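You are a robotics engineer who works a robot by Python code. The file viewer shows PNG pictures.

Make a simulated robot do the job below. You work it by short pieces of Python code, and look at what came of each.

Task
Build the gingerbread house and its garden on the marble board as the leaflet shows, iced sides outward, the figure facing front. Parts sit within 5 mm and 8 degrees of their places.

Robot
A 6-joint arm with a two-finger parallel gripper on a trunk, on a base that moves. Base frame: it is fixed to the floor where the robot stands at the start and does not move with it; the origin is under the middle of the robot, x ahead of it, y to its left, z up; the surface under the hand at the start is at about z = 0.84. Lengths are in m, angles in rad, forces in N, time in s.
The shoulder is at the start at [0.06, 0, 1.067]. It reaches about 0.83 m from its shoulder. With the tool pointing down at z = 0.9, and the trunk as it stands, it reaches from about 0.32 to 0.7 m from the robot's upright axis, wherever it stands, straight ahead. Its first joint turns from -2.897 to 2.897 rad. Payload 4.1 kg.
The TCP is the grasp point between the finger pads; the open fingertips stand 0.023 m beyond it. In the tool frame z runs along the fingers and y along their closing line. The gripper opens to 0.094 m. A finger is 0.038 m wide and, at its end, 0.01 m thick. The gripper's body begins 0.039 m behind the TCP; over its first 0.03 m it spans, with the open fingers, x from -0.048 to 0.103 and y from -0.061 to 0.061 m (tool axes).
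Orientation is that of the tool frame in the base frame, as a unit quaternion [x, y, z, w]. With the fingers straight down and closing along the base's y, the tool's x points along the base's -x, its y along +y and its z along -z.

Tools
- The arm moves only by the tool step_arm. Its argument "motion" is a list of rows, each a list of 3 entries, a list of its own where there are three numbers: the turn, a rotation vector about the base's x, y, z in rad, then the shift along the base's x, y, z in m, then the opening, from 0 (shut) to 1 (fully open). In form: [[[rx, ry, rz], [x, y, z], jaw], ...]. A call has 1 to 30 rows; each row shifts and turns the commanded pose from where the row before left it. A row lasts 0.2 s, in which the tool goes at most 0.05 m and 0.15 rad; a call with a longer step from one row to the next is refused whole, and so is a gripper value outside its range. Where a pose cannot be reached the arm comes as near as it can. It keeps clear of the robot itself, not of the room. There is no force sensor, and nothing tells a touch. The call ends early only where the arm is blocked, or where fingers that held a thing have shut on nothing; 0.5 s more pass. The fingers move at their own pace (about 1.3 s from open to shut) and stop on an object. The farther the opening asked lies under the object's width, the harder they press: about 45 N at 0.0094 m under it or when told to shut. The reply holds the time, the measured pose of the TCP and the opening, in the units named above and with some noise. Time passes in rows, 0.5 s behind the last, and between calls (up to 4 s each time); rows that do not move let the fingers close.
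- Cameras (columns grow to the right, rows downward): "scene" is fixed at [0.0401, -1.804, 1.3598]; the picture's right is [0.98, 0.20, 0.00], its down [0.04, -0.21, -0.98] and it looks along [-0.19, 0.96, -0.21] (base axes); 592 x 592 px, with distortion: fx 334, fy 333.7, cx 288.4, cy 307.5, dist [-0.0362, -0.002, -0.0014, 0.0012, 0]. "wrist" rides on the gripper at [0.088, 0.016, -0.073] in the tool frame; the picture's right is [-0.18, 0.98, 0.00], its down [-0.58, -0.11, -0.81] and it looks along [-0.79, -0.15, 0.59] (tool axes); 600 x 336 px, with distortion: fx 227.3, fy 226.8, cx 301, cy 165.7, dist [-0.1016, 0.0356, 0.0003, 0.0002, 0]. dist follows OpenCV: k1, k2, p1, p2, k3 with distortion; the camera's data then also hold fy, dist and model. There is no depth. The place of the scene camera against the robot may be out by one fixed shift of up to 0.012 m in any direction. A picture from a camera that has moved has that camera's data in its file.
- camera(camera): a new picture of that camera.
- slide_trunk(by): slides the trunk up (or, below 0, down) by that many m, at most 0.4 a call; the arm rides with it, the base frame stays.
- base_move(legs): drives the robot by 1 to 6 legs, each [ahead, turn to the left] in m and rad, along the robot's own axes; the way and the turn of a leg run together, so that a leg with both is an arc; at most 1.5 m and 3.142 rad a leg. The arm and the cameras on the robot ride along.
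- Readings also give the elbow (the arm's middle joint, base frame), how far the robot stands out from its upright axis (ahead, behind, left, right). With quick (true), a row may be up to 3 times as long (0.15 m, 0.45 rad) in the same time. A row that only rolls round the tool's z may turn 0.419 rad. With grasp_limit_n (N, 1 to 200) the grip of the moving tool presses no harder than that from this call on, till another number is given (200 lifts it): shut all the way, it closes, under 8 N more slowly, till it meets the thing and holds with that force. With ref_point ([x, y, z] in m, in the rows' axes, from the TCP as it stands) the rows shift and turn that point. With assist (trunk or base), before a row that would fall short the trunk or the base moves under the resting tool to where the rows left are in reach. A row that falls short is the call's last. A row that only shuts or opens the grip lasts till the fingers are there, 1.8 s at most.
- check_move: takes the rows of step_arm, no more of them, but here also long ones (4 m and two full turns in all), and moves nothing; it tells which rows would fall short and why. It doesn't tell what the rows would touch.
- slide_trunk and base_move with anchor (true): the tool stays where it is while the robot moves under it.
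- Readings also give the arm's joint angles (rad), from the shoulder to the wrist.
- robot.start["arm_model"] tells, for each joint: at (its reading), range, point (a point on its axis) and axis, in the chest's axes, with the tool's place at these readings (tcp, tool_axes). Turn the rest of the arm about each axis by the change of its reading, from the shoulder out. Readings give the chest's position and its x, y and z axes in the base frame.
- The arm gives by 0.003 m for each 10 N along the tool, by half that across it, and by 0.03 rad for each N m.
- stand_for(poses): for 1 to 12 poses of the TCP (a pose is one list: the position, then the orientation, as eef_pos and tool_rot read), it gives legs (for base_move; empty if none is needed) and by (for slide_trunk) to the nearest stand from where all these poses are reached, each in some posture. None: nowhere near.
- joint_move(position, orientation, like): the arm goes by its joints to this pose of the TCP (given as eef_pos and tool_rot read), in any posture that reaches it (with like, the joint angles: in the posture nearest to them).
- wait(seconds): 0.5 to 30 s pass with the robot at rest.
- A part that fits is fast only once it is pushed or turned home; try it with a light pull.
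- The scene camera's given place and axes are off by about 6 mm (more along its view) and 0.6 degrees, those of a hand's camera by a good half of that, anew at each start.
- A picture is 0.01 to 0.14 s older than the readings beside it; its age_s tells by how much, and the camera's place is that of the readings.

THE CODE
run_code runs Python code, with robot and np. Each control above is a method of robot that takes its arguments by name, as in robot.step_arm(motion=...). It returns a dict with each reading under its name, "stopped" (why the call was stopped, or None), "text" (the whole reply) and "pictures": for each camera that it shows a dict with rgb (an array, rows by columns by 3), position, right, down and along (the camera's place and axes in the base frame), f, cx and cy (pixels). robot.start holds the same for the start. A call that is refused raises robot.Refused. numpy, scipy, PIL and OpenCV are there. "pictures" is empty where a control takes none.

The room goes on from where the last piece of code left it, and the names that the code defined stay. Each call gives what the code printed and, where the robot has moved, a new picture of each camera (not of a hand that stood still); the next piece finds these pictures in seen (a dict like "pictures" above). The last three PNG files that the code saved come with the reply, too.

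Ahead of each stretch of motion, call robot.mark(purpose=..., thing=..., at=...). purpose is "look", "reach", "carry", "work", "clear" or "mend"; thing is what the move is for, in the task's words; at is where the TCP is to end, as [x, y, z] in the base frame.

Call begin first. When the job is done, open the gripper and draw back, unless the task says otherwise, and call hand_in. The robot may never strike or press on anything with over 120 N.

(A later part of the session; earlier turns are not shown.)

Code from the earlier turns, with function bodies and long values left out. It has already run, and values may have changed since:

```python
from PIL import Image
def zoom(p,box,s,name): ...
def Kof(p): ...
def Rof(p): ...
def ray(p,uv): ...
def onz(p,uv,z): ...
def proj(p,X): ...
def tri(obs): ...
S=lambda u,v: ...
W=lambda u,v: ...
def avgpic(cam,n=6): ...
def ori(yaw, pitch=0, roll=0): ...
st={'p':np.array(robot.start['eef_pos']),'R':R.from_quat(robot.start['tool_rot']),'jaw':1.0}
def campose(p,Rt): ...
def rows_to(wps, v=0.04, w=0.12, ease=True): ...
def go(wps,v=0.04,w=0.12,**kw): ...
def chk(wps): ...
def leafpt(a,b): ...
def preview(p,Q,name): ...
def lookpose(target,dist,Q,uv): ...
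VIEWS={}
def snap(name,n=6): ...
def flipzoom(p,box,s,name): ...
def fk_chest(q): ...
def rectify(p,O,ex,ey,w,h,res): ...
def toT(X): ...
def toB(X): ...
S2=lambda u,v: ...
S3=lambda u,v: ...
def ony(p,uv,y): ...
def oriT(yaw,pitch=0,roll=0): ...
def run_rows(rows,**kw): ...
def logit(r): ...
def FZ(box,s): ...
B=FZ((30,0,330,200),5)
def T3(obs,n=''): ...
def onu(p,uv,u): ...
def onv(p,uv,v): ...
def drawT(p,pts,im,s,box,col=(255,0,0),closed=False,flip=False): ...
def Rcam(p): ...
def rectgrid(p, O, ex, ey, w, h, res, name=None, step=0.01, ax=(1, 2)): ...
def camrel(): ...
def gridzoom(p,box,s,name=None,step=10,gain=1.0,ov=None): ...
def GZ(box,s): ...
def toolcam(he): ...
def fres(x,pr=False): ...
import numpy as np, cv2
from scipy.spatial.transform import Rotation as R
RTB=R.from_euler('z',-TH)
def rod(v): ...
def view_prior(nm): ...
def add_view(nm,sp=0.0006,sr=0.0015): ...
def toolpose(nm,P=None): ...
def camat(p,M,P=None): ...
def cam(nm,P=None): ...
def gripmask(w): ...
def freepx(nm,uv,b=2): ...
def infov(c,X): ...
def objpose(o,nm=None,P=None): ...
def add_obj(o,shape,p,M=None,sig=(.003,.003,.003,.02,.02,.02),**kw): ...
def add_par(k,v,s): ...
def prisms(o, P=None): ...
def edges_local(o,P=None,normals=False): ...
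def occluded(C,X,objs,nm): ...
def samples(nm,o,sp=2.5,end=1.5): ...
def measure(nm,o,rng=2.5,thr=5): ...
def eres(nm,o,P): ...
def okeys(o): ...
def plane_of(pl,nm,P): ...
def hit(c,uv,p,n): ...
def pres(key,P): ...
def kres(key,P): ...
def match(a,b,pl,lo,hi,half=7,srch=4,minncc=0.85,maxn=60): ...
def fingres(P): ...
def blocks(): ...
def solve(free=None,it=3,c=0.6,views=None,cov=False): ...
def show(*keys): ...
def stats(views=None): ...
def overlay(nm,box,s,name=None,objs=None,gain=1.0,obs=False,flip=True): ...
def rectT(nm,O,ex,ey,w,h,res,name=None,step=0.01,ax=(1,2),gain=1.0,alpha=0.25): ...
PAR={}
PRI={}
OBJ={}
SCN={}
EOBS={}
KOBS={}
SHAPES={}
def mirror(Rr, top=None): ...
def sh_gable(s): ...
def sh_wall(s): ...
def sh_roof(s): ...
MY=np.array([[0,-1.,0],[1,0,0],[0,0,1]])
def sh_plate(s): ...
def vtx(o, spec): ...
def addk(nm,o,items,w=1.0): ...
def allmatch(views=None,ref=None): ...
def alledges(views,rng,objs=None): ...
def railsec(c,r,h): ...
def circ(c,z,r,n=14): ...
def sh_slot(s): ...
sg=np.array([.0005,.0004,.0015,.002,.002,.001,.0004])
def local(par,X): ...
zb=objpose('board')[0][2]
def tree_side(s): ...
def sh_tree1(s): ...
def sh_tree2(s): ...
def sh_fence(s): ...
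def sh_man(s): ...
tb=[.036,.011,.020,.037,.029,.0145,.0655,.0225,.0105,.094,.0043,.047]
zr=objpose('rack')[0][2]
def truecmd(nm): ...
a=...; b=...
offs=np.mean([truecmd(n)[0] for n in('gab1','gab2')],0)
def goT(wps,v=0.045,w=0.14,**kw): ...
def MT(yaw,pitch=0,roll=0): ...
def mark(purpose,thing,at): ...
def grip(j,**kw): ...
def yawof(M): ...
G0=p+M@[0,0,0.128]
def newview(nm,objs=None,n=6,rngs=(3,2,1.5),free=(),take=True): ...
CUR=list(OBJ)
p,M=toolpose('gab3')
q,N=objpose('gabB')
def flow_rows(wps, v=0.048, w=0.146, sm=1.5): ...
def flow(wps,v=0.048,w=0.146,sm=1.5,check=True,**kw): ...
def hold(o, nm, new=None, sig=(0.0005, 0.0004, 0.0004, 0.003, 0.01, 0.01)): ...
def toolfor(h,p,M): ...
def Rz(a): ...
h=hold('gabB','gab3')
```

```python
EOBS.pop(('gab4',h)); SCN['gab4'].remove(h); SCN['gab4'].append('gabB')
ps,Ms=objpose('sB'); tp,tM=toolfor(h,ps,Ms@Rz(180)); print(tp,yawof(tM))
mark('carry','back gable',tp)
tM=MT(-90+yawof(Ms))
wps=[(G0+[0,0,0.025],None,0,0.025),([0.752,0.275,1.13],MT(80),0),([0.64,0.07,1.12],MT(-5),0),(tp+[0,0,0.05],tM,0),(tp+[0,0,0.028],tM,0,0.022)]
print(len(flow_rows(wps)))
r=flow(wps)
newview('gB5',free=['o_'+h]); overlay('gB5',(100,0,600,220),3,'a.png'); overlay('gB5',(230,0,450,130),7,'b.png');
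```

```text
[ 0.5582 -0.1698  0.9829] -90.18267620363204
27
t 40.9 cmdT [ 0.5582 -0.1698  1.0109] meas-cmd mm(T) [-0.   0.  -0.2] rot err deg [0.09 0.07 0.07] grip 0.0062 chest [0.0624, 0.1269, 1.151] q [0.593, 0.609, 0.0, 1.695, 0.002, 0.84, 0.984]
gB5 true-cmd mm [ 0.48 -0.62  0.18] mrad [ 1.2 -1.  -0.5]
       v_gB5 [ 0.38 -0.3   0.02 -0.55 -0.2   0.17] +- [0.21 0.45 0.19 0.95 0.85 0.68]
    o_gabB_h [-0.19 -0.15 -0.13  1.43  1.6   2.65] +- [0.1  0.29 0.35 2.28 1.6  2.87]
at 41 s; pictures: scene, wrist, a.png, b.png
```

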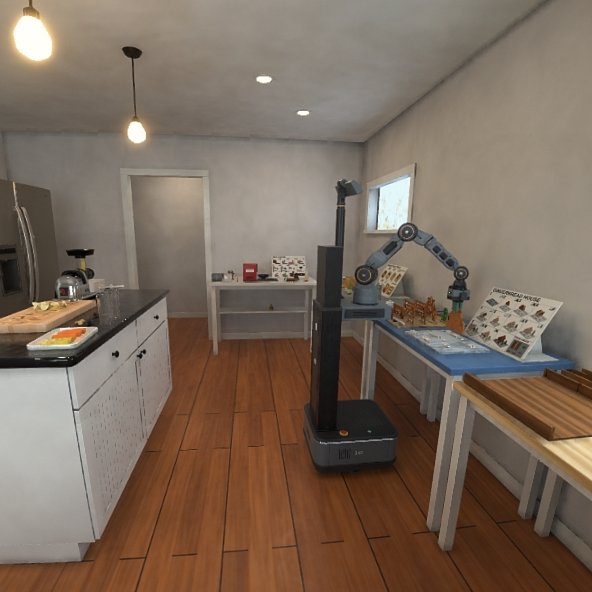

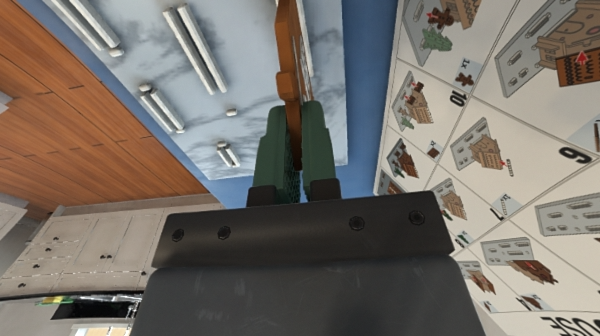

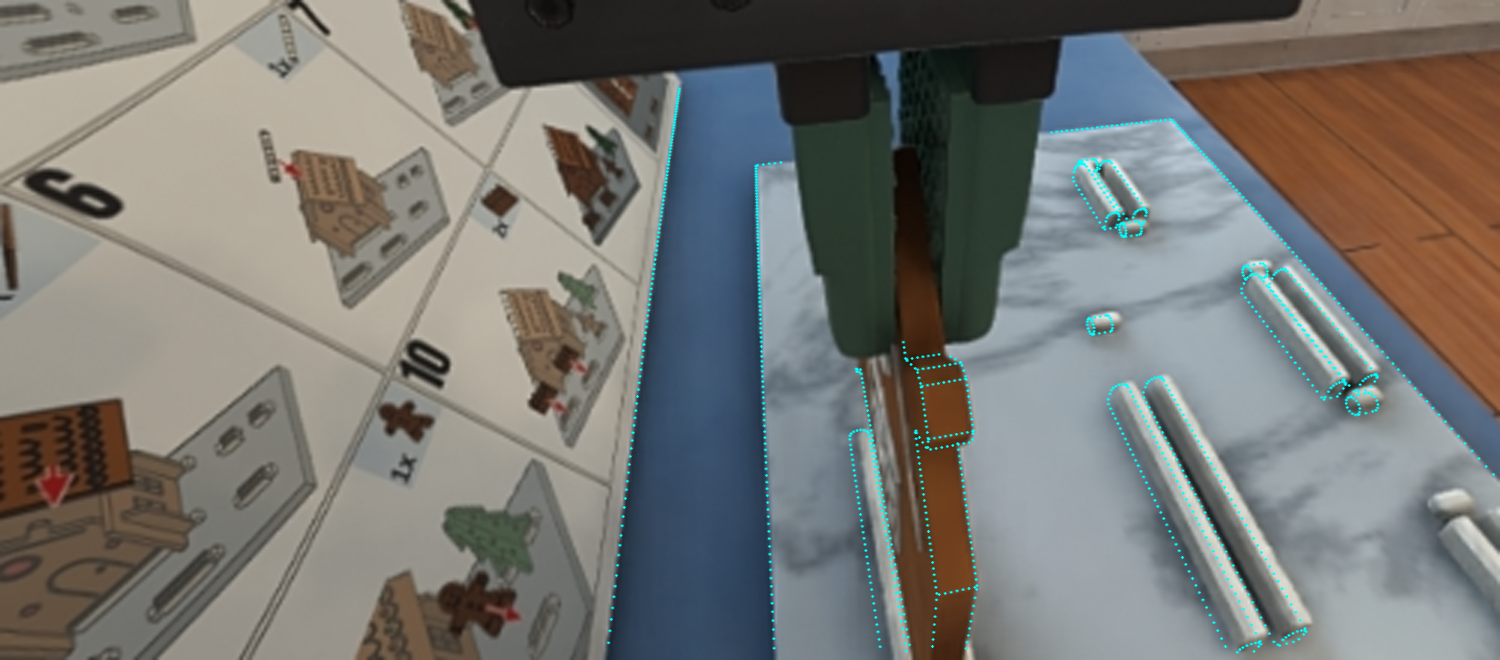

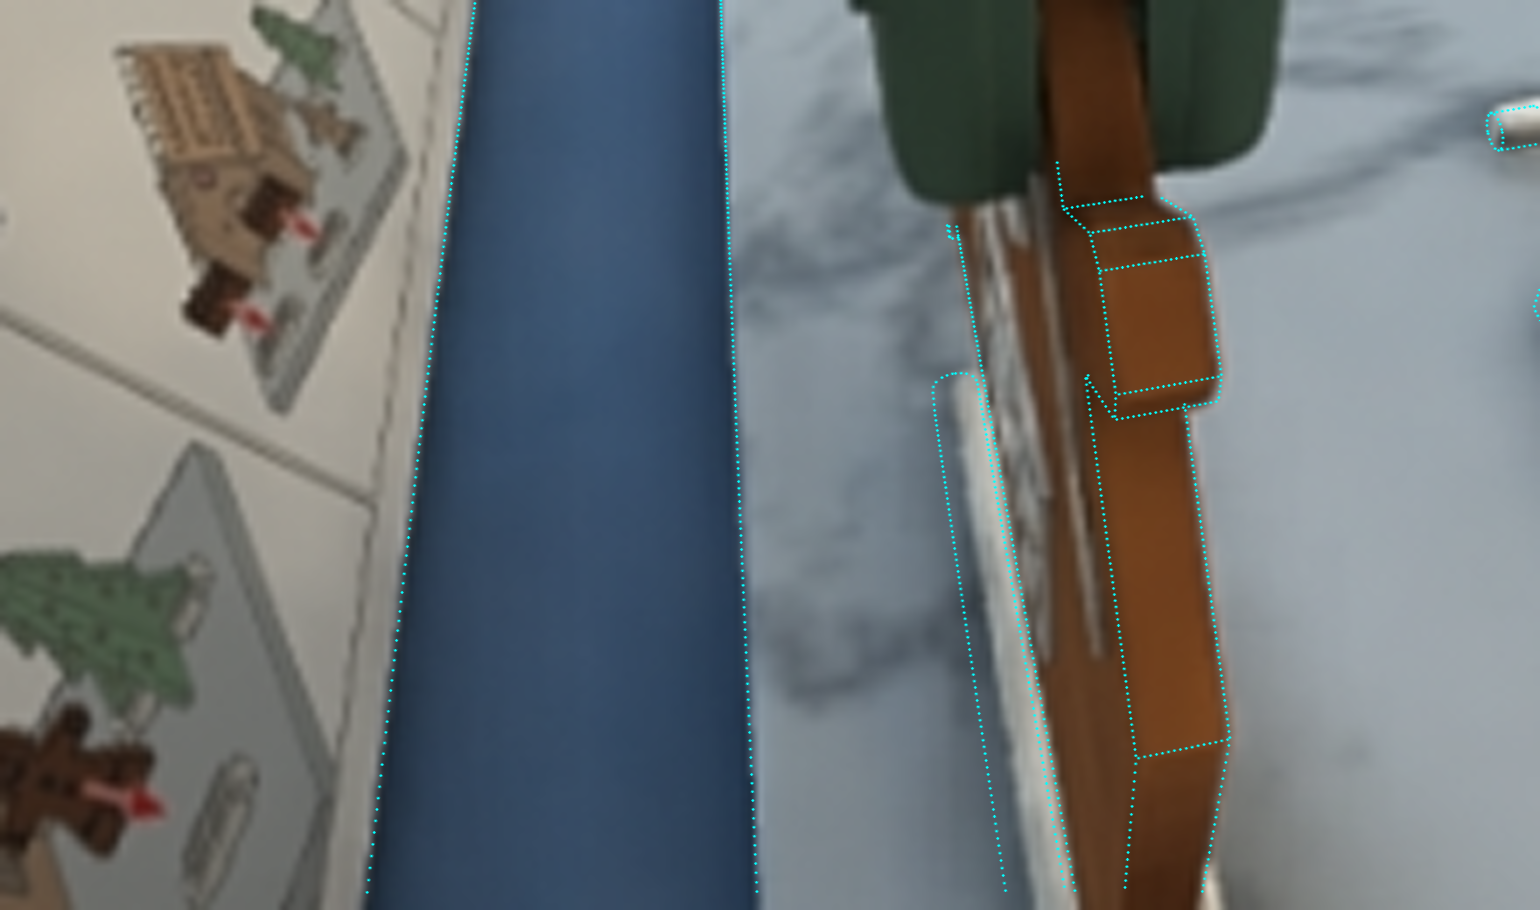

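```python
LEAF=(('leaf',0,0.),(-.21,0.005),(.21,.30))
print(match('leaf2','gB5',*LEAF,maxn=60),match('leaf1','gB5',*LEAF,maxn=40))
solve(it=2,c=.4); show('he','v_gB5','o_board')
SL=['sB','sF','sT','sM','sR','sL']
add_obj('sL','slotF',local('board',[.3723,-.112,zb]),sig=(.002,.002,1e-6,1e-6,1e-6,1e-6),parent='board',nofit=True); CUR.append('sL')
for nm in SCN: SCN[nm].append('sL')
for o in SL:
    OBJ[o]['p'][2]=0; PAR['o_'+o][:]=0; PAR['o_'+o][0]=-0.002 if o in('sB','sT') else -0.001; PRI['o_'+o][1][:2]=.004
for k in('slotG','slotT','slotM','slotF'):
    PAR['s_'+k]=PRI['s_'+k][0].copy(); PAR['s_'+k][2]=.0125; PAR['s_'+k][5]=.006; PRI['s_'+k][0][:]=PAR['s_'+k]
a=overlay('rack1',(0,45,125,140),10); b=overlay('w0',(225,35,350,125),10); Image.fromarray(np.vstack([a[100:900],b])).save('b.png')
overlay('gB5',(60,0,260,180),7,'a.png'); overlay('gB5',(60,0,260,180),7,'c.png',objs=[]);
```

```text
57 34
          he [ 5.69  0.6  -1.28 -8.02 -3.64 -4.33] +- [0.33 0.15 0.58 0.66 1.   0.87]
       v_gB5 [ 0.16 -0.06  0.54  0.01 -0.61  0.08] +- [0.39 0.39 0.3  0.98 0.93 0.86]
     o_board [ -3.17   6.72   5.19   0.     0.   -10.28] +- [0.43 0.39 0.63 0.   0.   1.08]
at 41 s; pictures: b.png, a.png, c.png
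```

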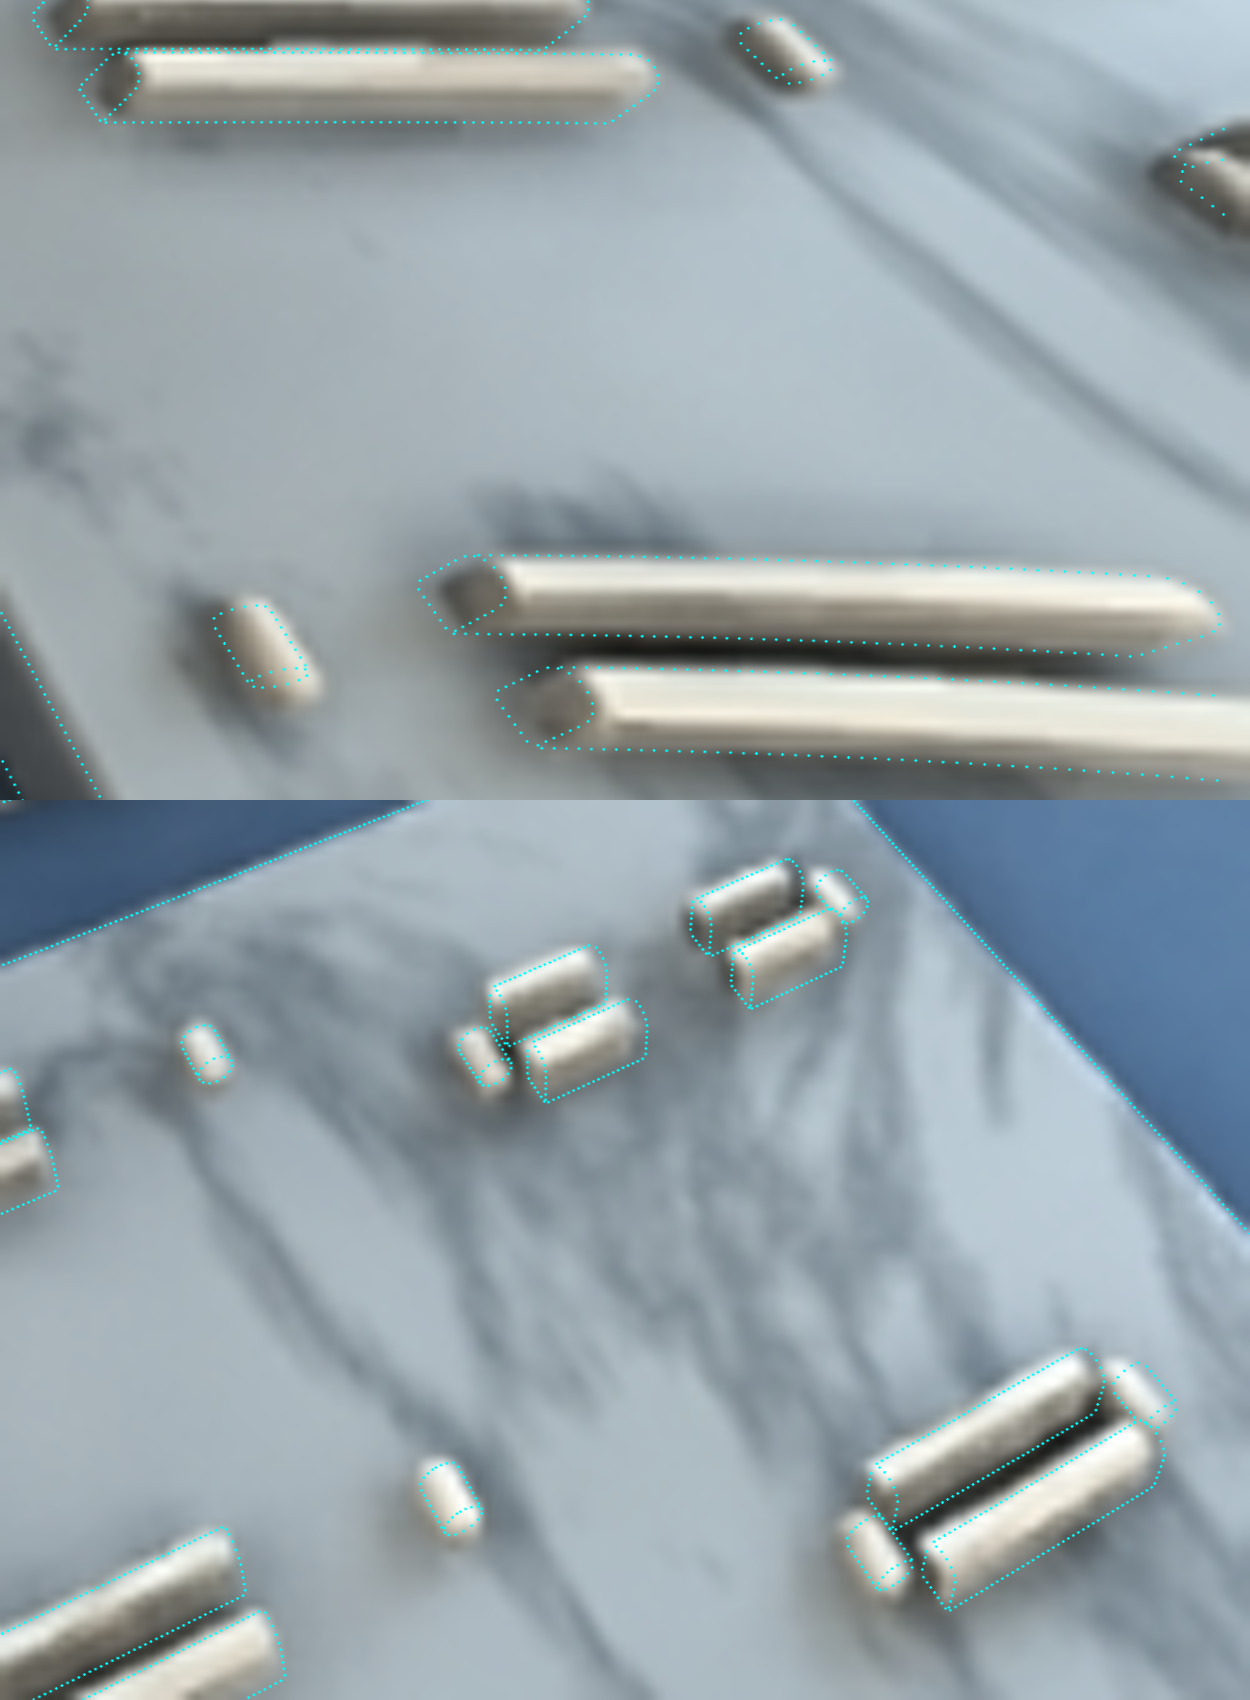

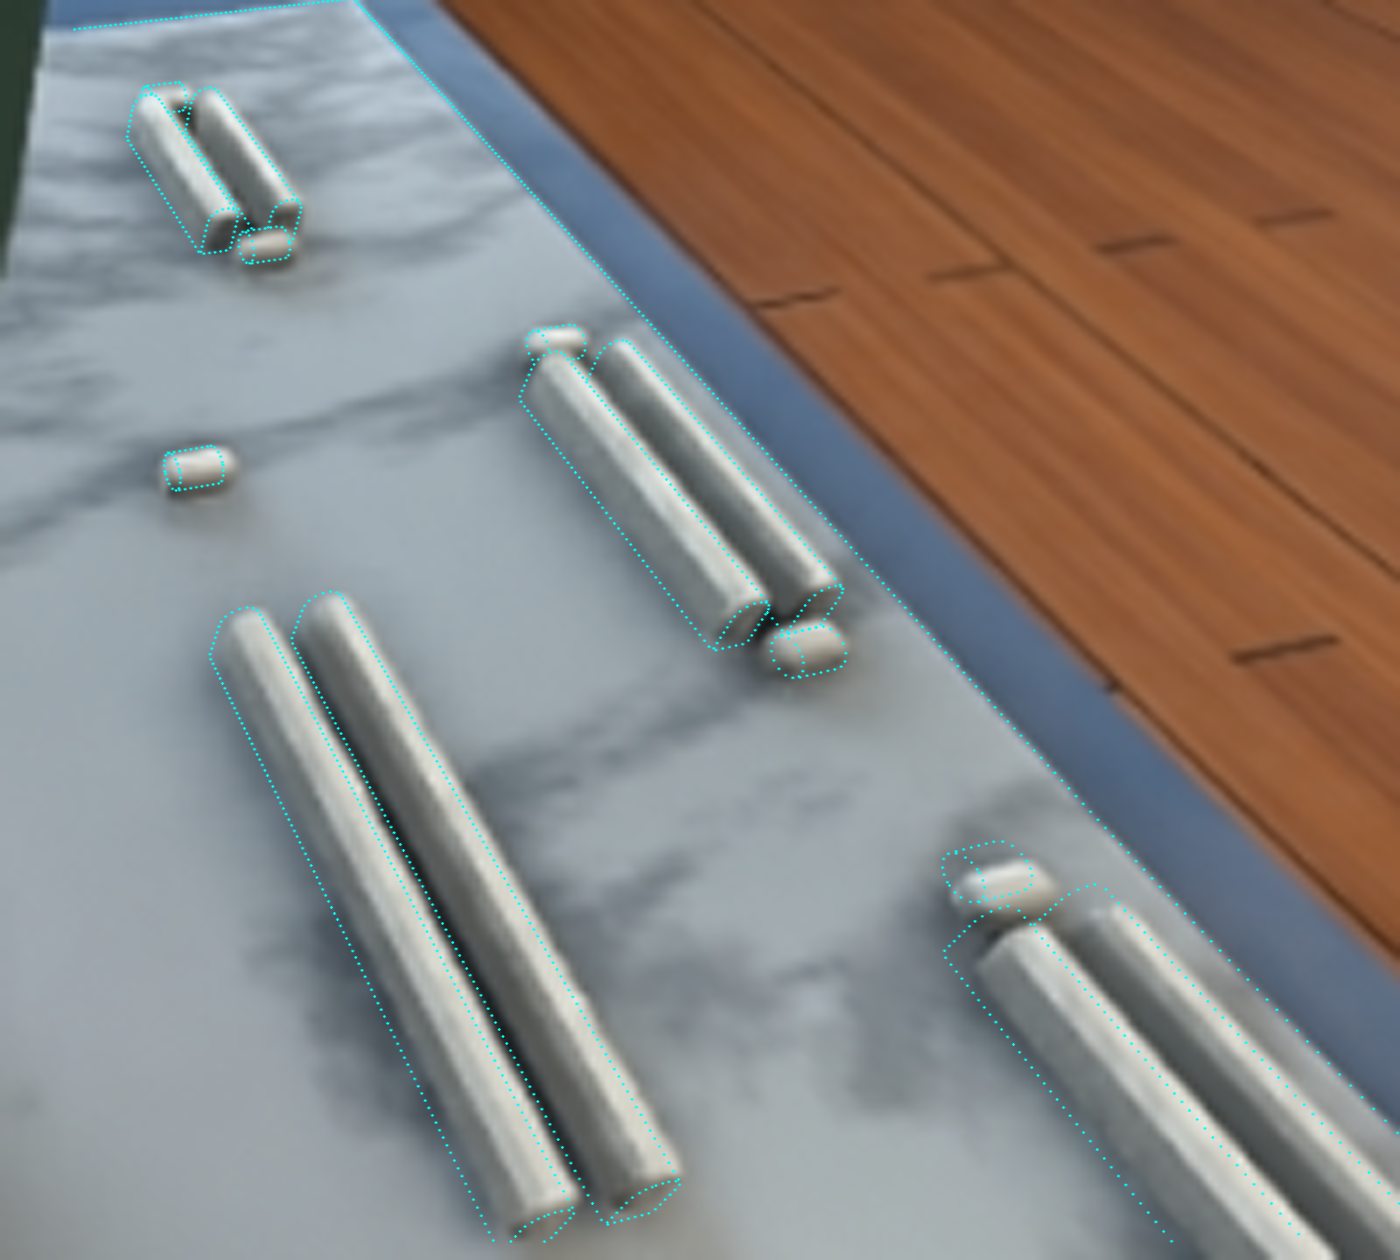

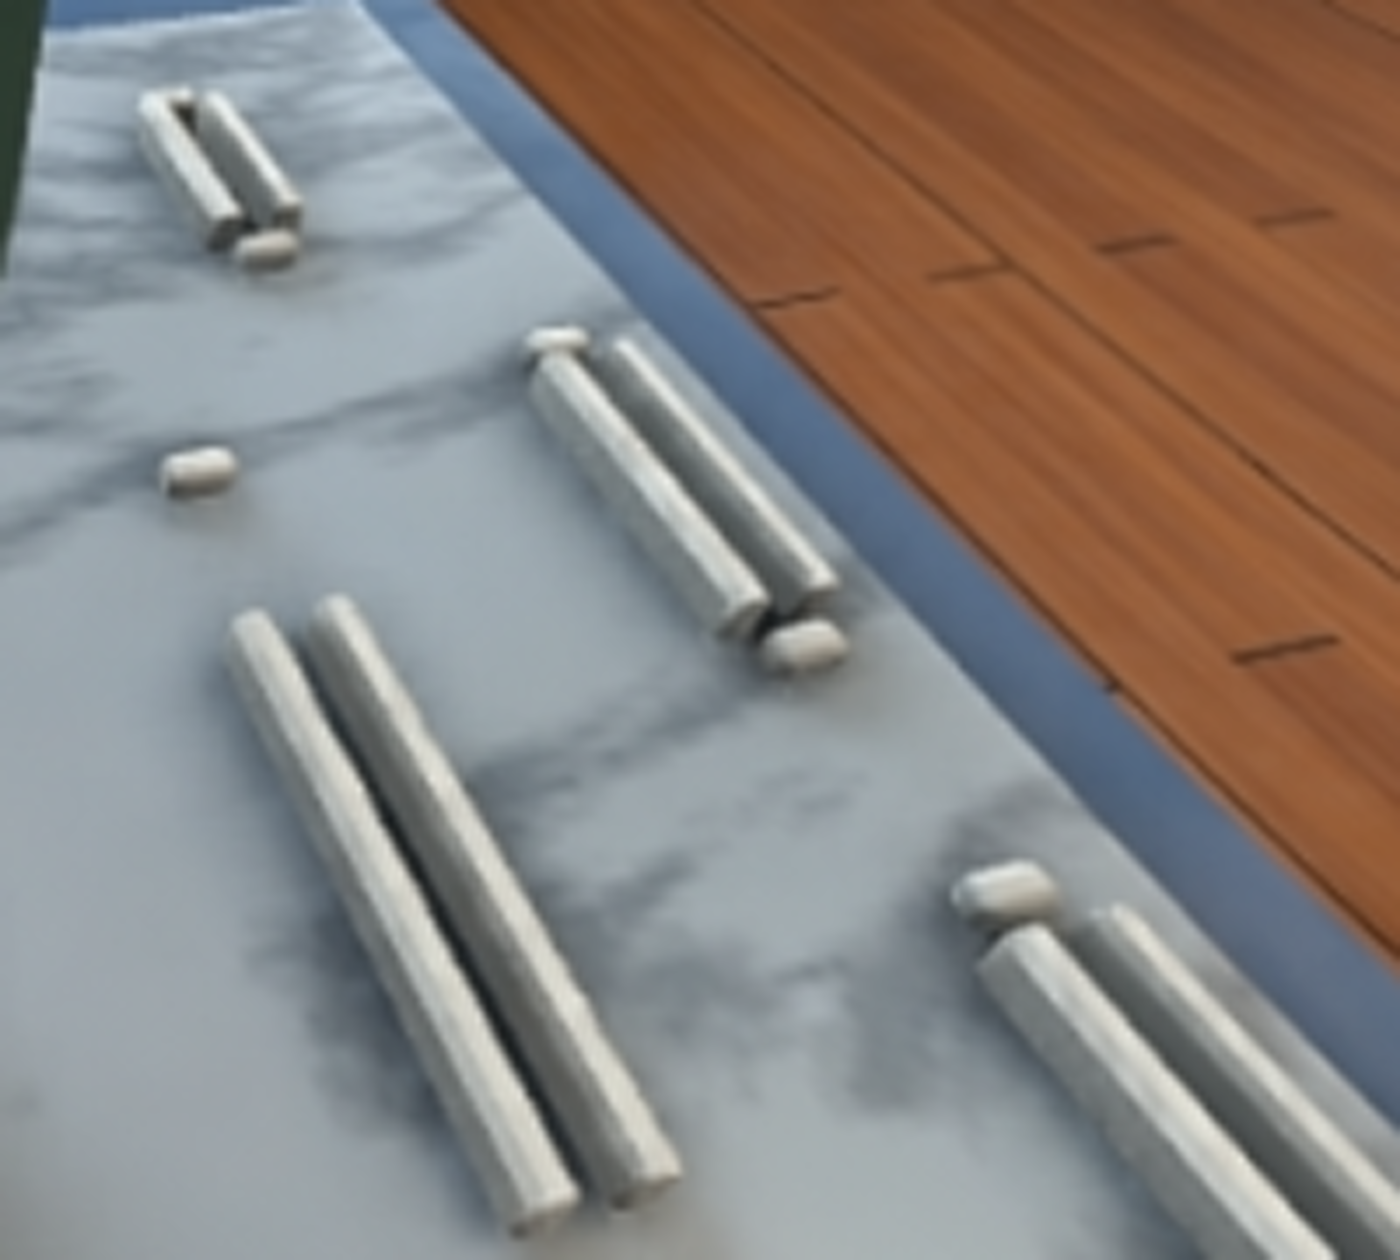

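```python
def addstop(nm,o,items,w=2.0):
    sh='s_'+OBJ[o]['shape']; KOBS[(nm,o)]=((lambda P,items=items,sh=sh:[[0,i[0]*P[sh][4],P[sh][5]] for i in items]),np.array([i[1] for i in items],float),w)
Z=FZ((60,0,260,180),7)
addstop('gB5','sF',[(-1,Z(199,471))]); addstop('gB5','sM',[(1,Z(267,249))]); addstop('gB5','sR',[(-1,Z(557,344)),(1,Z(805,648))]); addstop('gB5','sL',[(-1,Z(1006,892))])
Z=FZ((0,45,125,140),10)
addstop('rack1','sF',[(1,Z(271,753))]); addstop('rack1','sB',[(-1,Z(782,155)),(1,B(973,376))])
Z=FZ((225,35,350,125),10)
addstop('w0','sB',[(-1,Z(205,256)),(1,W(1040,159))]); addstop('w0','sF',[(-1,Z(447,702)),(1,W(1018,11))]); addstop('w0','sT',[(1,Z(478,264)),(-1,Z(832,96))]); addstop('w0','sM',[(1,Z(870,757)),(-1,Z(1132,593))]); addstop('w0','sR',[(-1,W(668,22))])
for k in('slotG','slotT','slotM','slotF'): PRI['s_'+k][0][5]=.007; PRI['s_'+k][1][5]=.0004
solve(it=3,c=.4); show('he','s_slotG','s_slotT','s_slotM','s_slotF','o_board','o_'+h)
for k in KOBS: print(k,np.round(kres(k,PAR),1))
for o in SL: print(o,objpose(o)[0],local('board',objpose(o)[0]))
def relto(h,nm,p,M):
    q,N=objpose(h,nm); print('part vs place: mm',np.round((q-p)*1e3,2),'mrad',np.round(R.from_matrix(N@M.T).as_rotvec()*1e3,1)); return q-p,N@M.T
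ps,Ms=objpose('sB'); relto(h,'gB5',ps,Ms@Rz(180))
overlay('gB5',(230,0,450,130),7,'b.png');
```

```text
he [ 5.64  0.6  -1.3  -8.04 -3.58 -4.38] +- [0.33 0.15 0.57 0.65 1.   0.87]
     s_slotG [ 7.5   3.5  12.5  45.5  79.08  6.62  3.5 ] +- [0.5  0.4  1.5  2.   0.3  0.32 0.4 ]
     s_slotT [ 7.5   3.5  12.5  34.   40.84  6.97  3.5  12.  ] +- [0.5  0.4  1.5  2.   0.71 0.4  0.4  2.  ]
     s_slotM [ 7.5   3.5  12.5  21.   27.06  6.95  3.5 ] +- [0.5  0.4  1.5  2.   0.55 0.37 0.4 ]
     s_slotF [ 7.5   3.5  12.5  30.   36.4   6.97  3.5 ] +- [0.5  0.4  1.5  2.   0.38 0.35 0.4 ]
     o_board [ -3.22   6.68   5.09   0.     0.   -10.15] +- [0.42 0.38 0.63 0.   0.   1.06]
    o_gabB_h [-0.19 -0.09 -0.06  0.81  2.1   3.35] +- [0.15 0.32 0.37 2.49 1.78 3.02]
('gB5', 'sF') [0.  0.2]
('gB5', 'sM') [-0.   0.1]
('gB5', 'sR') [ 0.  -0.1 -0.1  0.1]
('gB5', 'sL') [0. 0.]
('rack1', 'sF') [0.1 0.4]
('rack1', 'sB') [-0.2  0.2 -0.7  0.3]
('w0', 'sB') [ 0.3 -0.1  0.4  0.1]
('w0', 'sF') [ 0.  -0.  -0.1 -0.4]
('w0', 'sT') [ 0.2  0.5 -0.2 -0.3]
('w0', 'sM') [ 0.3  0.4 -0.2 -0.3]
('w0', 'sR') [0.  0.1]
sB [ 0.5549 -0.1687  0.8551] [0.0845 0.0605 0.    ]
sF [ 0.4553 -0.168   0.8551] [-0.0151  0.0602  0.    ]
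sT [ 0.5279 -0.3337  0.8551] [ 0.0592 -0.1048  0.    ]
sM [ 0.4141 -0.3274  0.8551] [-0.0546 -0.0996  0.    ]
sR [ 0.3703 -0.2246  0.8551] [-0.0995  0.0027  0.    ]
sL [ 0.3717 -0.1091  0.8551] [-0.0993  0.1182  0.    ]
part vs place: mm [ 3.92 -0.7  28.25] mrad [ 2.5 -3.4  2.5]
at 41 s; pictures: b.png
```

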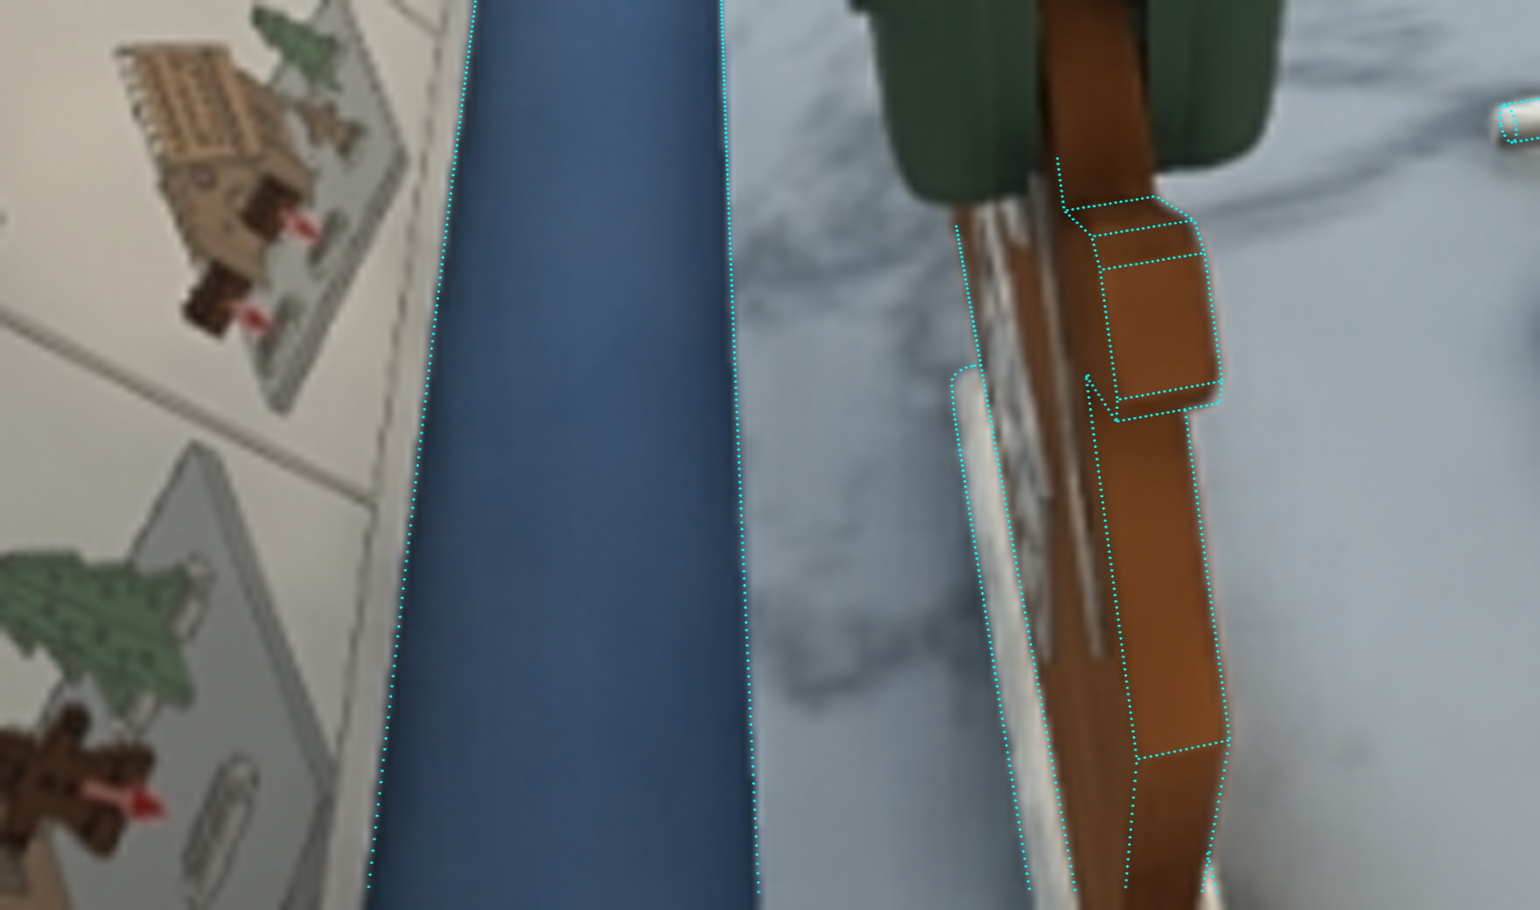

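```python
for o,xy in zip(SL,[(.085,.06),(-.015,.06),(.06,-.105),(-.055,-.1),(-.1,.002),(-.1,.118)]):
    OBJ[o]['p']=np.r_[xy,0]; PAR['o_'+o][:]=0; PRI['o_'+o][1][:2]=.0002
solve(it=2,c=.4)
def curT(): return toT(st['p']),(RTB*st['R']).as_matrix()
def corrected(h,nm,p,M,krot=1.0):
    # commanded tool pose that brings the held part to (p,M), given view nm
    tp,tM=toolfor(h,p,M); a,b=truecmd(nm); return tp-a,rod(-b*krot)@tM
ps,Ms=objpose('sB'); relto(h,'gB5',ps,Ms@Rz(180))
tp,tM=corrected(h,'gB5',ps,Ms@Rz(180)); print(tp,curT()[0])
mark('carry','back gable',tp)
r=flow([(tp+[0,0,0.016],tM,0,0.008),(tp+[0,0,-0.001],tM,0,0.005)],sm=1)
def addleaf(nm,refs=('leaf2',)):
    return [match(a,nm,*LEAF,maxn=50) for a in refs]
def newview(nm,objs=None,n=6,rngs=(3,2,1.5),free=(),take=True,leaf=True):
    if take: snap(nm,n)
    add_view(nm); SCN[nm]=list(CUR if objs is None else objs)
    if leaf: addleaf(nm)
    for rng in rngs:
        alledges([nm],rng); solve(['v_'+nm]+list(free),it=2,c=rng/4)
    a,b=truecmd(nm); print(nm,'true-cmd mm',np.round(a*1e3,2),'mrad',np.round(b*1e3,1)); show('v_'+nm,*free)
def reheld(h,new,sig=(.001,.001,.001,.01,.01,.01)):
    d=PAR['o_'+h]; add_obj(new,OBJ[h]['shape'],OBJ[h]['p']+OBJ[h]['M']@d[:3],OBJ[h]['M']@rod(d[3:]),sig=sig,held=True); CUR.remove(h); CUR.append(new); return new
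h=reheld(h,'gabB_h2')
newview('gB6',free=['o_'+h]); relto(h,'gB6',ps,Ms@Rz(180)); overlay('gB6',(100,0,600,220),3,'a.png');
```

```text
part vs place: mm [ 3.53 -0.29 28.37] mrad [ 2.6 -3.2  2.6]
[ 0.5551 -0.1692  0.9826] [ 0.5582 -0.1698  1.0109]
t 42.5 cmdT [ 0.5551 -0.1692  0.9816] meas-cmd mm(T) [ 0.5 -0.   2.2] rot err deg [ 0.08 -0.09  0.22] grip 0.0062 chest [0.0619, 0.1269, 1.1511] q [0.593, 0.654, 0.0, 1.716, -0.002, 0.771, 0.986]
gB6 true-cmd mm [0.23 0.06 2.55] mrad [ 1.3 -3.2  2.4]
       v_gB6 [-0.56  0.08 -0.3  -0.5  -0.97 -0.44] +- [0.14 0.15 0.1  0.68 0.53 0.58]
   o_gabB_h2 [-0.04  0.02  0.03  0.56  0.    0.53] +- [0.3  0.62 0.76 5.77 2.94 4.41]
part vs place: mm [0.23 0.41 0.85] mrad [-1.1 -2.1  3.4]
at 43 s; pictures: scene, wrist, a.png
```

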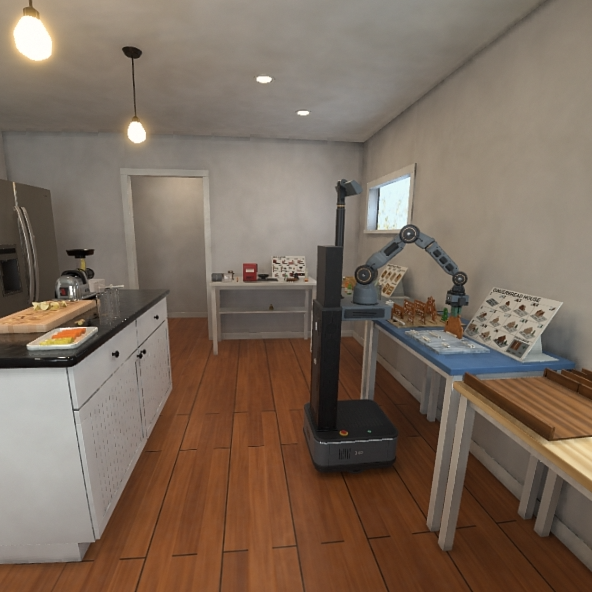

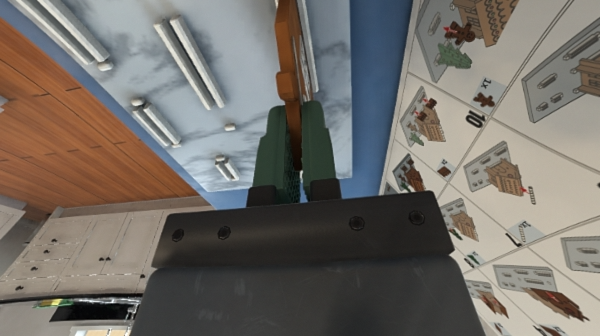

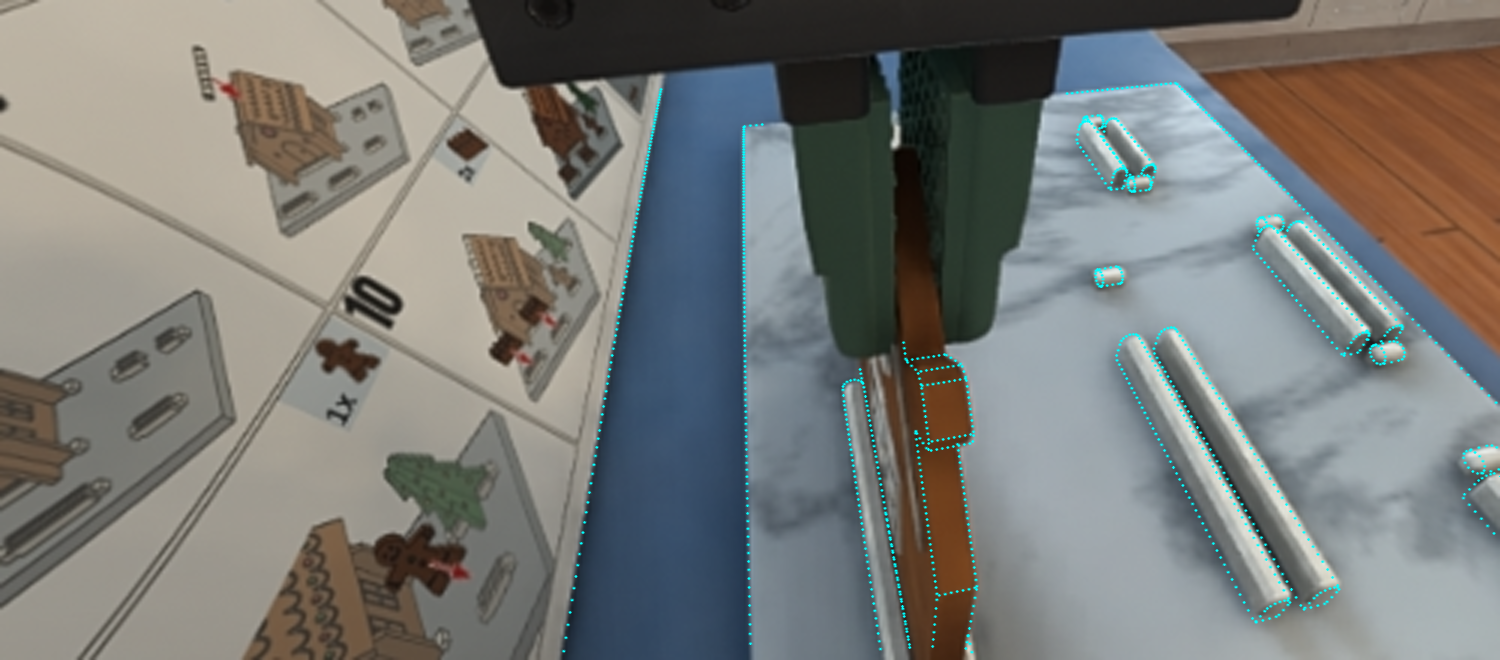

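```python
mark('work','back gable',tp)
r=goT([(tp+[0,0,-0.003],None,0)])
h=reheld(h,'gabB_h3')
newview('gB7',free=['o_'+h]); relto(h,'gB7',ps,Ms@Rz(180));
```

```text
t 43.0 cmdT [ 0.5551 -0.1692  0.9796] meas-cmd mm(T) [ 0.5 -0.   4.2] rot err deg [ 0.08 -0.09  0.22] grip 0.0062 chest [0.0621, 0.1257, 1.1516] q [0.593, 0.656, 0.0, 1.714, -0.002, 0.773, 0.986]
gB7 true-cmd mm [0.26 0.03 4.53] mrad [ 1.4 -3.3  2.4]
       v_gB7 [-0.52  0.09 -0.32 -0.49 -0.97 -0.48] +- [0.14 0.15 0.1  0.68 0.53 0.57]
   o_gabB_h3 [-0.01  0.03  0.05  0.43 -0.11  0.64] +- [0.3  0.61 0.75 5.7  2.86 4.36]
part vs place: mm [0.28 0.35 0.87] mrad [-1.5 -2.1  4. ]
at 43 s; pictures: scene, wrist
```

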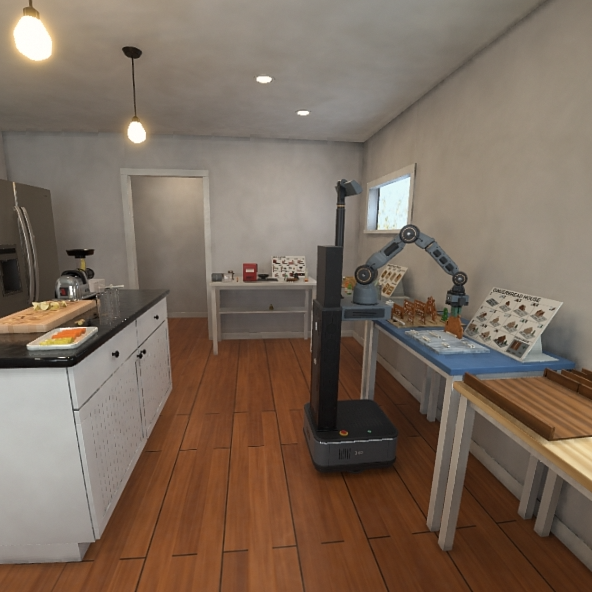

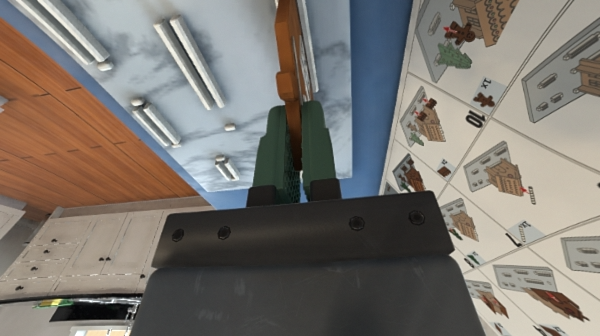

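```python
def place(h,nm,new,parent='board',sig=(.0006,.0008,.0005,.002,.03,.008)):
    p,M=objpose(h,nm); bp,bM=objpose(parent); add_obj(new,OBJ[h]['shape'],(p-bp)@bM,bM.T@M,sig=sig,parent=parent); CUR.remove(h); CUR.append(new)
place(h,'gB7','GB')
p0=toolpose('gB7')[0]
mark('clear','back gable',p0+[0,0,.06])
run_rows([[[0,0,0],[0,0,0.0035],0.3],[[0,0,0],[0,0,0],0.3],[[0,0,0],[0,0,0],0.3]])
newview('gB8',free=['o_GB'])
p,M=objpose('gabF'); G0=p+M@[0,0,0.128]; print(G0,yawof(M))
mark('reach','front gable',G0)
r=flow([(p0+[0,0,0.06],None,0.3,0.035),(G0+[0,0,0.07],MT(-90+yawof(M)),0.3),(G0,None,0.3,0.025)])
newview('gF1',leaf=False)
overlay('gF1',(0,0,600,220),2.5,'a.png'); overlay('gB8',(100,0,600,220),3,'b.png')
p,M=toolpose('gF1'); q,N=objpose('gabF'); print((q+N@[0,0,.128]-p)@M, M.T@N)
```

```text
t 43.8 cmdT [ 0.5551 -0.1692  0.9831] meas-cmd mm(T) [0.4 0.2 0.6] rot err deg [ 0.17 -0.02  0.22] grip 0.0283 chest [0.061, 0.126, 1.1515] q [0.593, 0.654, 0.0, 1.717, -0.002, 0.771, 0.986]
gB8 true-cmd mm [ 0.26 -0.08  0.36] mrad [ 1.8 -2.9  2.8]
       v_gB8 [-0.74  0.56  0.19 -1.19 -1.47 -0.32] +- [0.14 0.16 0.09 0.7  0.55 0.61]
        o_GB [ 0.15  0.12  0.11 -0.28 -0.11 -1.86] +- [0.18 0.32 0.28 1.77 1.54 1.7 ]
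[0.686  0.2896 0.9759] -0.5475401111036211
t 47.7 cmdT [0.686  0.2896 0.9759] meas-cmd mm(T) [-0.4 -0.9  0.1] rot err deg [-0.07  0.09  0.03] grip 0.0283 chest [0.061, 0.1261, 1.1516] q [-0.349, 0.888, 0.0, 1.304, 0.0, 0.951, 1.927]
gF1 true-cmd mm [-0.08 -0.04  0.37] mrad [-3.5 -0.5 -1.7]
       v_gF1 [ 0.28  0.87  0.   -2.77 -0.93 -0.98] +- [0.04 0.08 0.06 0.55 0.4  0.46]
[0.     0.0001 0.0004] [[ 0.0017  1.     -0.0034]
 [ 1.     -0.0017  0.0085]
 [ 0.0085 -0.0035 -1.    ]]
at 48 s; pictures: scene, wrist, a.png, b.png
```

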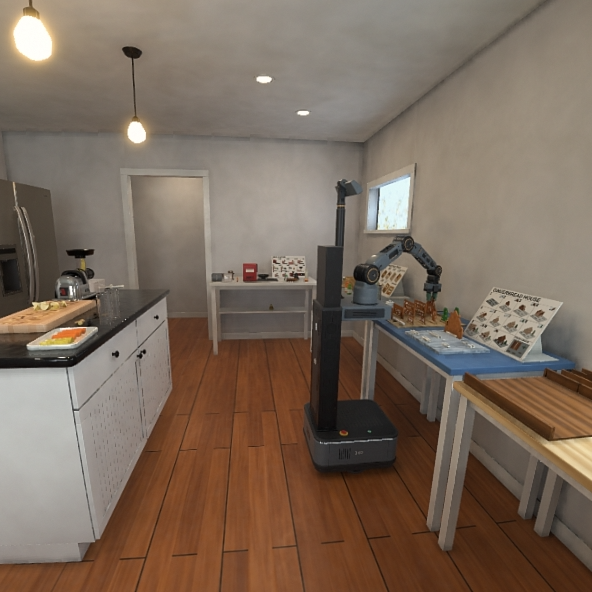

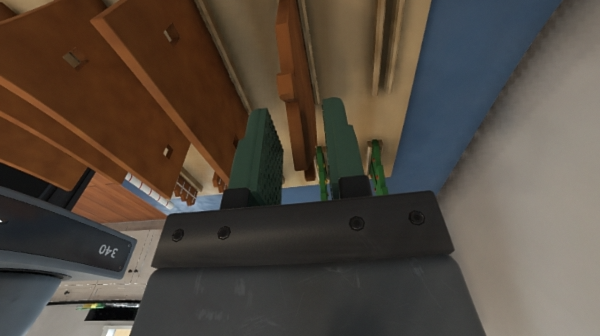

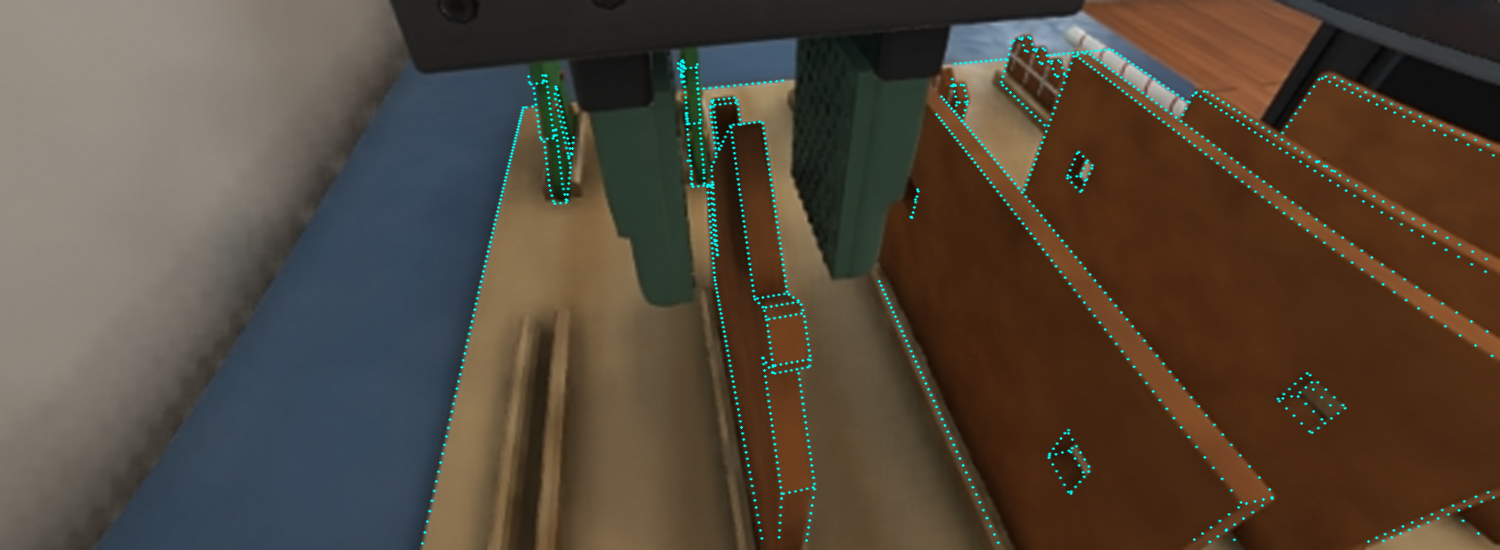

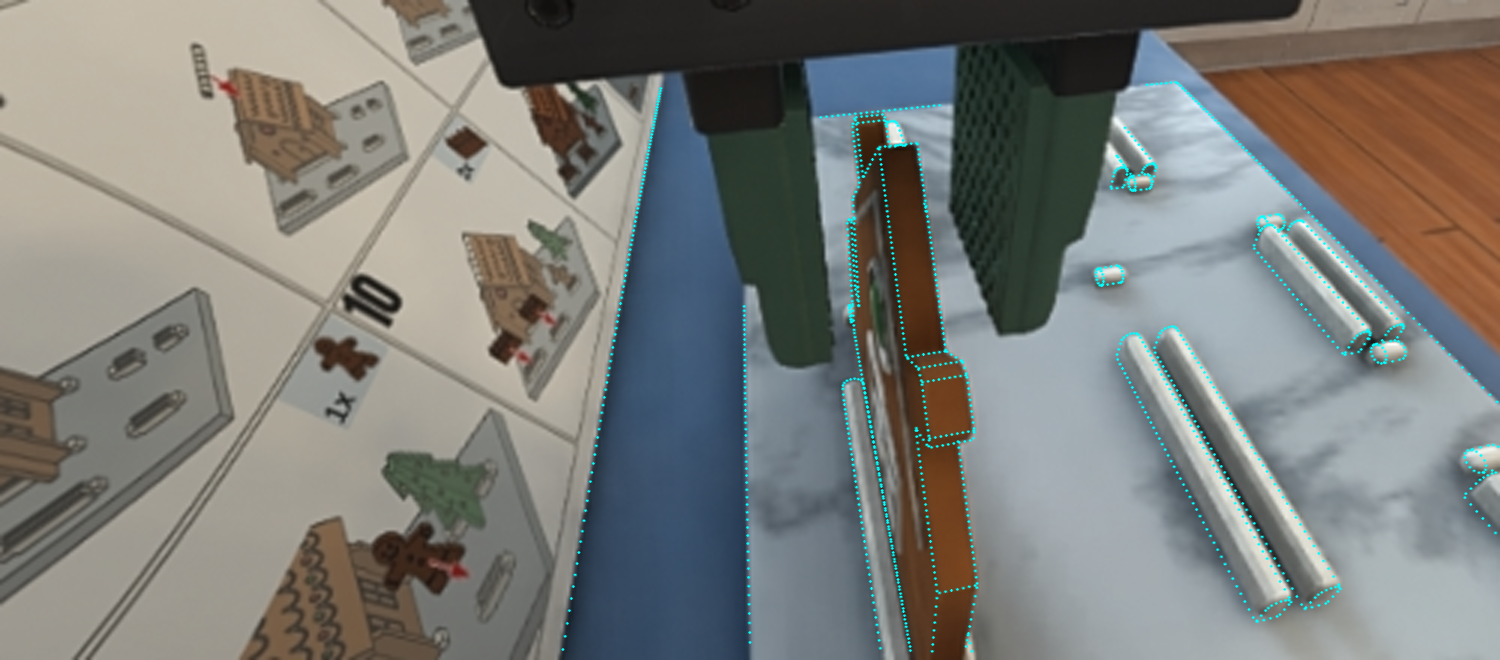

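```python
solve(it=2,c=.4); show('he','t','s_gable','s_roof')
def hold(o,nm,new=None,sig=(.0005,.0004,.0004,.003,.01,.01)):
    new=new or o+'_h'; tp,tM=toolpose(nm); p,M=objpose(o); pl=(p-tp)@tM; Ml=tM.T@M
    n=Ml[:,0]; tgt=np.array([0,np.sign(n[1]),0]); Rr=rod(np.cross(n,tgt)); c=(pl@n)*n
    add_obj(new,OBJ[o]['shape'],Rr@(pl-c),Rr@Ml,sig=sig,held=True); CUR.remove(o); CUR.append(new); return new
r=grip(0); assert r['grip_width']>0.004
h=hold('gabF','gF1')
ps,Ms=objpose('sF'); tp,tM=toolfor(h,ps,Ms); print(tp,yawof(tM))
mark('carry','front gable',tp)
wps=[(G0+[0,0,0.025],None,0,0.025),([0.684,0.28,1.11],None,0),([0.53,0.0,1.10],tM,0),(tp+[0,0,0.05],tM,0),(tp+[0,0,0.026],tM,0,0.022)]
r=flow(wps)
newview('gF2',free=['o_'+h,'o_GB']); relto(h,'gF2',ps,Ms); overlay('gF2',(100,0,600,220),3,'a.png'); print(local('board',objpose('GB')[0]))
```

```text
he [ 5.68  0.51 -1.04 -8.5  -3.64 -4.65] +- [0.26 0.12 0.5  0.5  0.82 0.76]
           t [6.59] +- [0.03]
     s_gable [ 74.67 136.03  84.2   51.01  59.53  40.13  69.05  55.97  34.92  46.35  14.01   1.69] +- [0.17 0.24 0.25 0.11 0.21 0.47 0.64 0.46 0.1  0.11 0.09 0.08]
      s_roof [74.66 99.36 45.17 54.62 52.35 65.99] +- [0.12 0.19 0.15 0.15 0.24 0.24]
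t 49.4 cmdT [0.686  0.2896 0.9759] meas-cmd mm(T) [-0.3 -1.3 -0.4] rot err deg [-0.07  0.09  0.03] grip 0.0062 chest [0.061, 0.1261, 1.1516] q [-0.349, 0.888, 0.0, 1.306, -0.002, 0.949, 1.929]
[ 0.4554 -0.1681  0.9835] -90.53238740814591
t 53.3 cmdT [ 0.4554 -0.1681  1.0095] meas-cmd mm(T) [-1.3  0.2  0.7] rot err deg [0.06 0.09 0.01] grip 0.0061 chest [0.061, 0.1261, 1.1516] q [0.731, 0.405, 0.0, 2.046, -0.003, 0.691, 0.848]
gF2 true-cmd mm [-0.52  0.26  1.25] mrad [ 0.9 -0.  -0.5]
       v_gF2 [-0.14  0.48  0.25  0.2  -0.98 -0.21] +- [0.18 0.17 0.14 0.59 0.64 0.49]
    o_gabF_h [-0.08  0.02  0.09  0.5  -0.85  1.82] +- [0.15 0.29 0.35 2.26 2.   3.18]
        o_GB [ 0.18  0.25  0.2  -0.57 -1.07 -2.48] +- [0.12 0.23 0.18 1.42 1.18 1.14]
part vs place: mm [-0.6   0.4  27.33] mrad [ 1.4 -0.9  1.3]
[0.085  0.0601 0.0011]
at 53 s; pictures: scene, wrist, a.png
```

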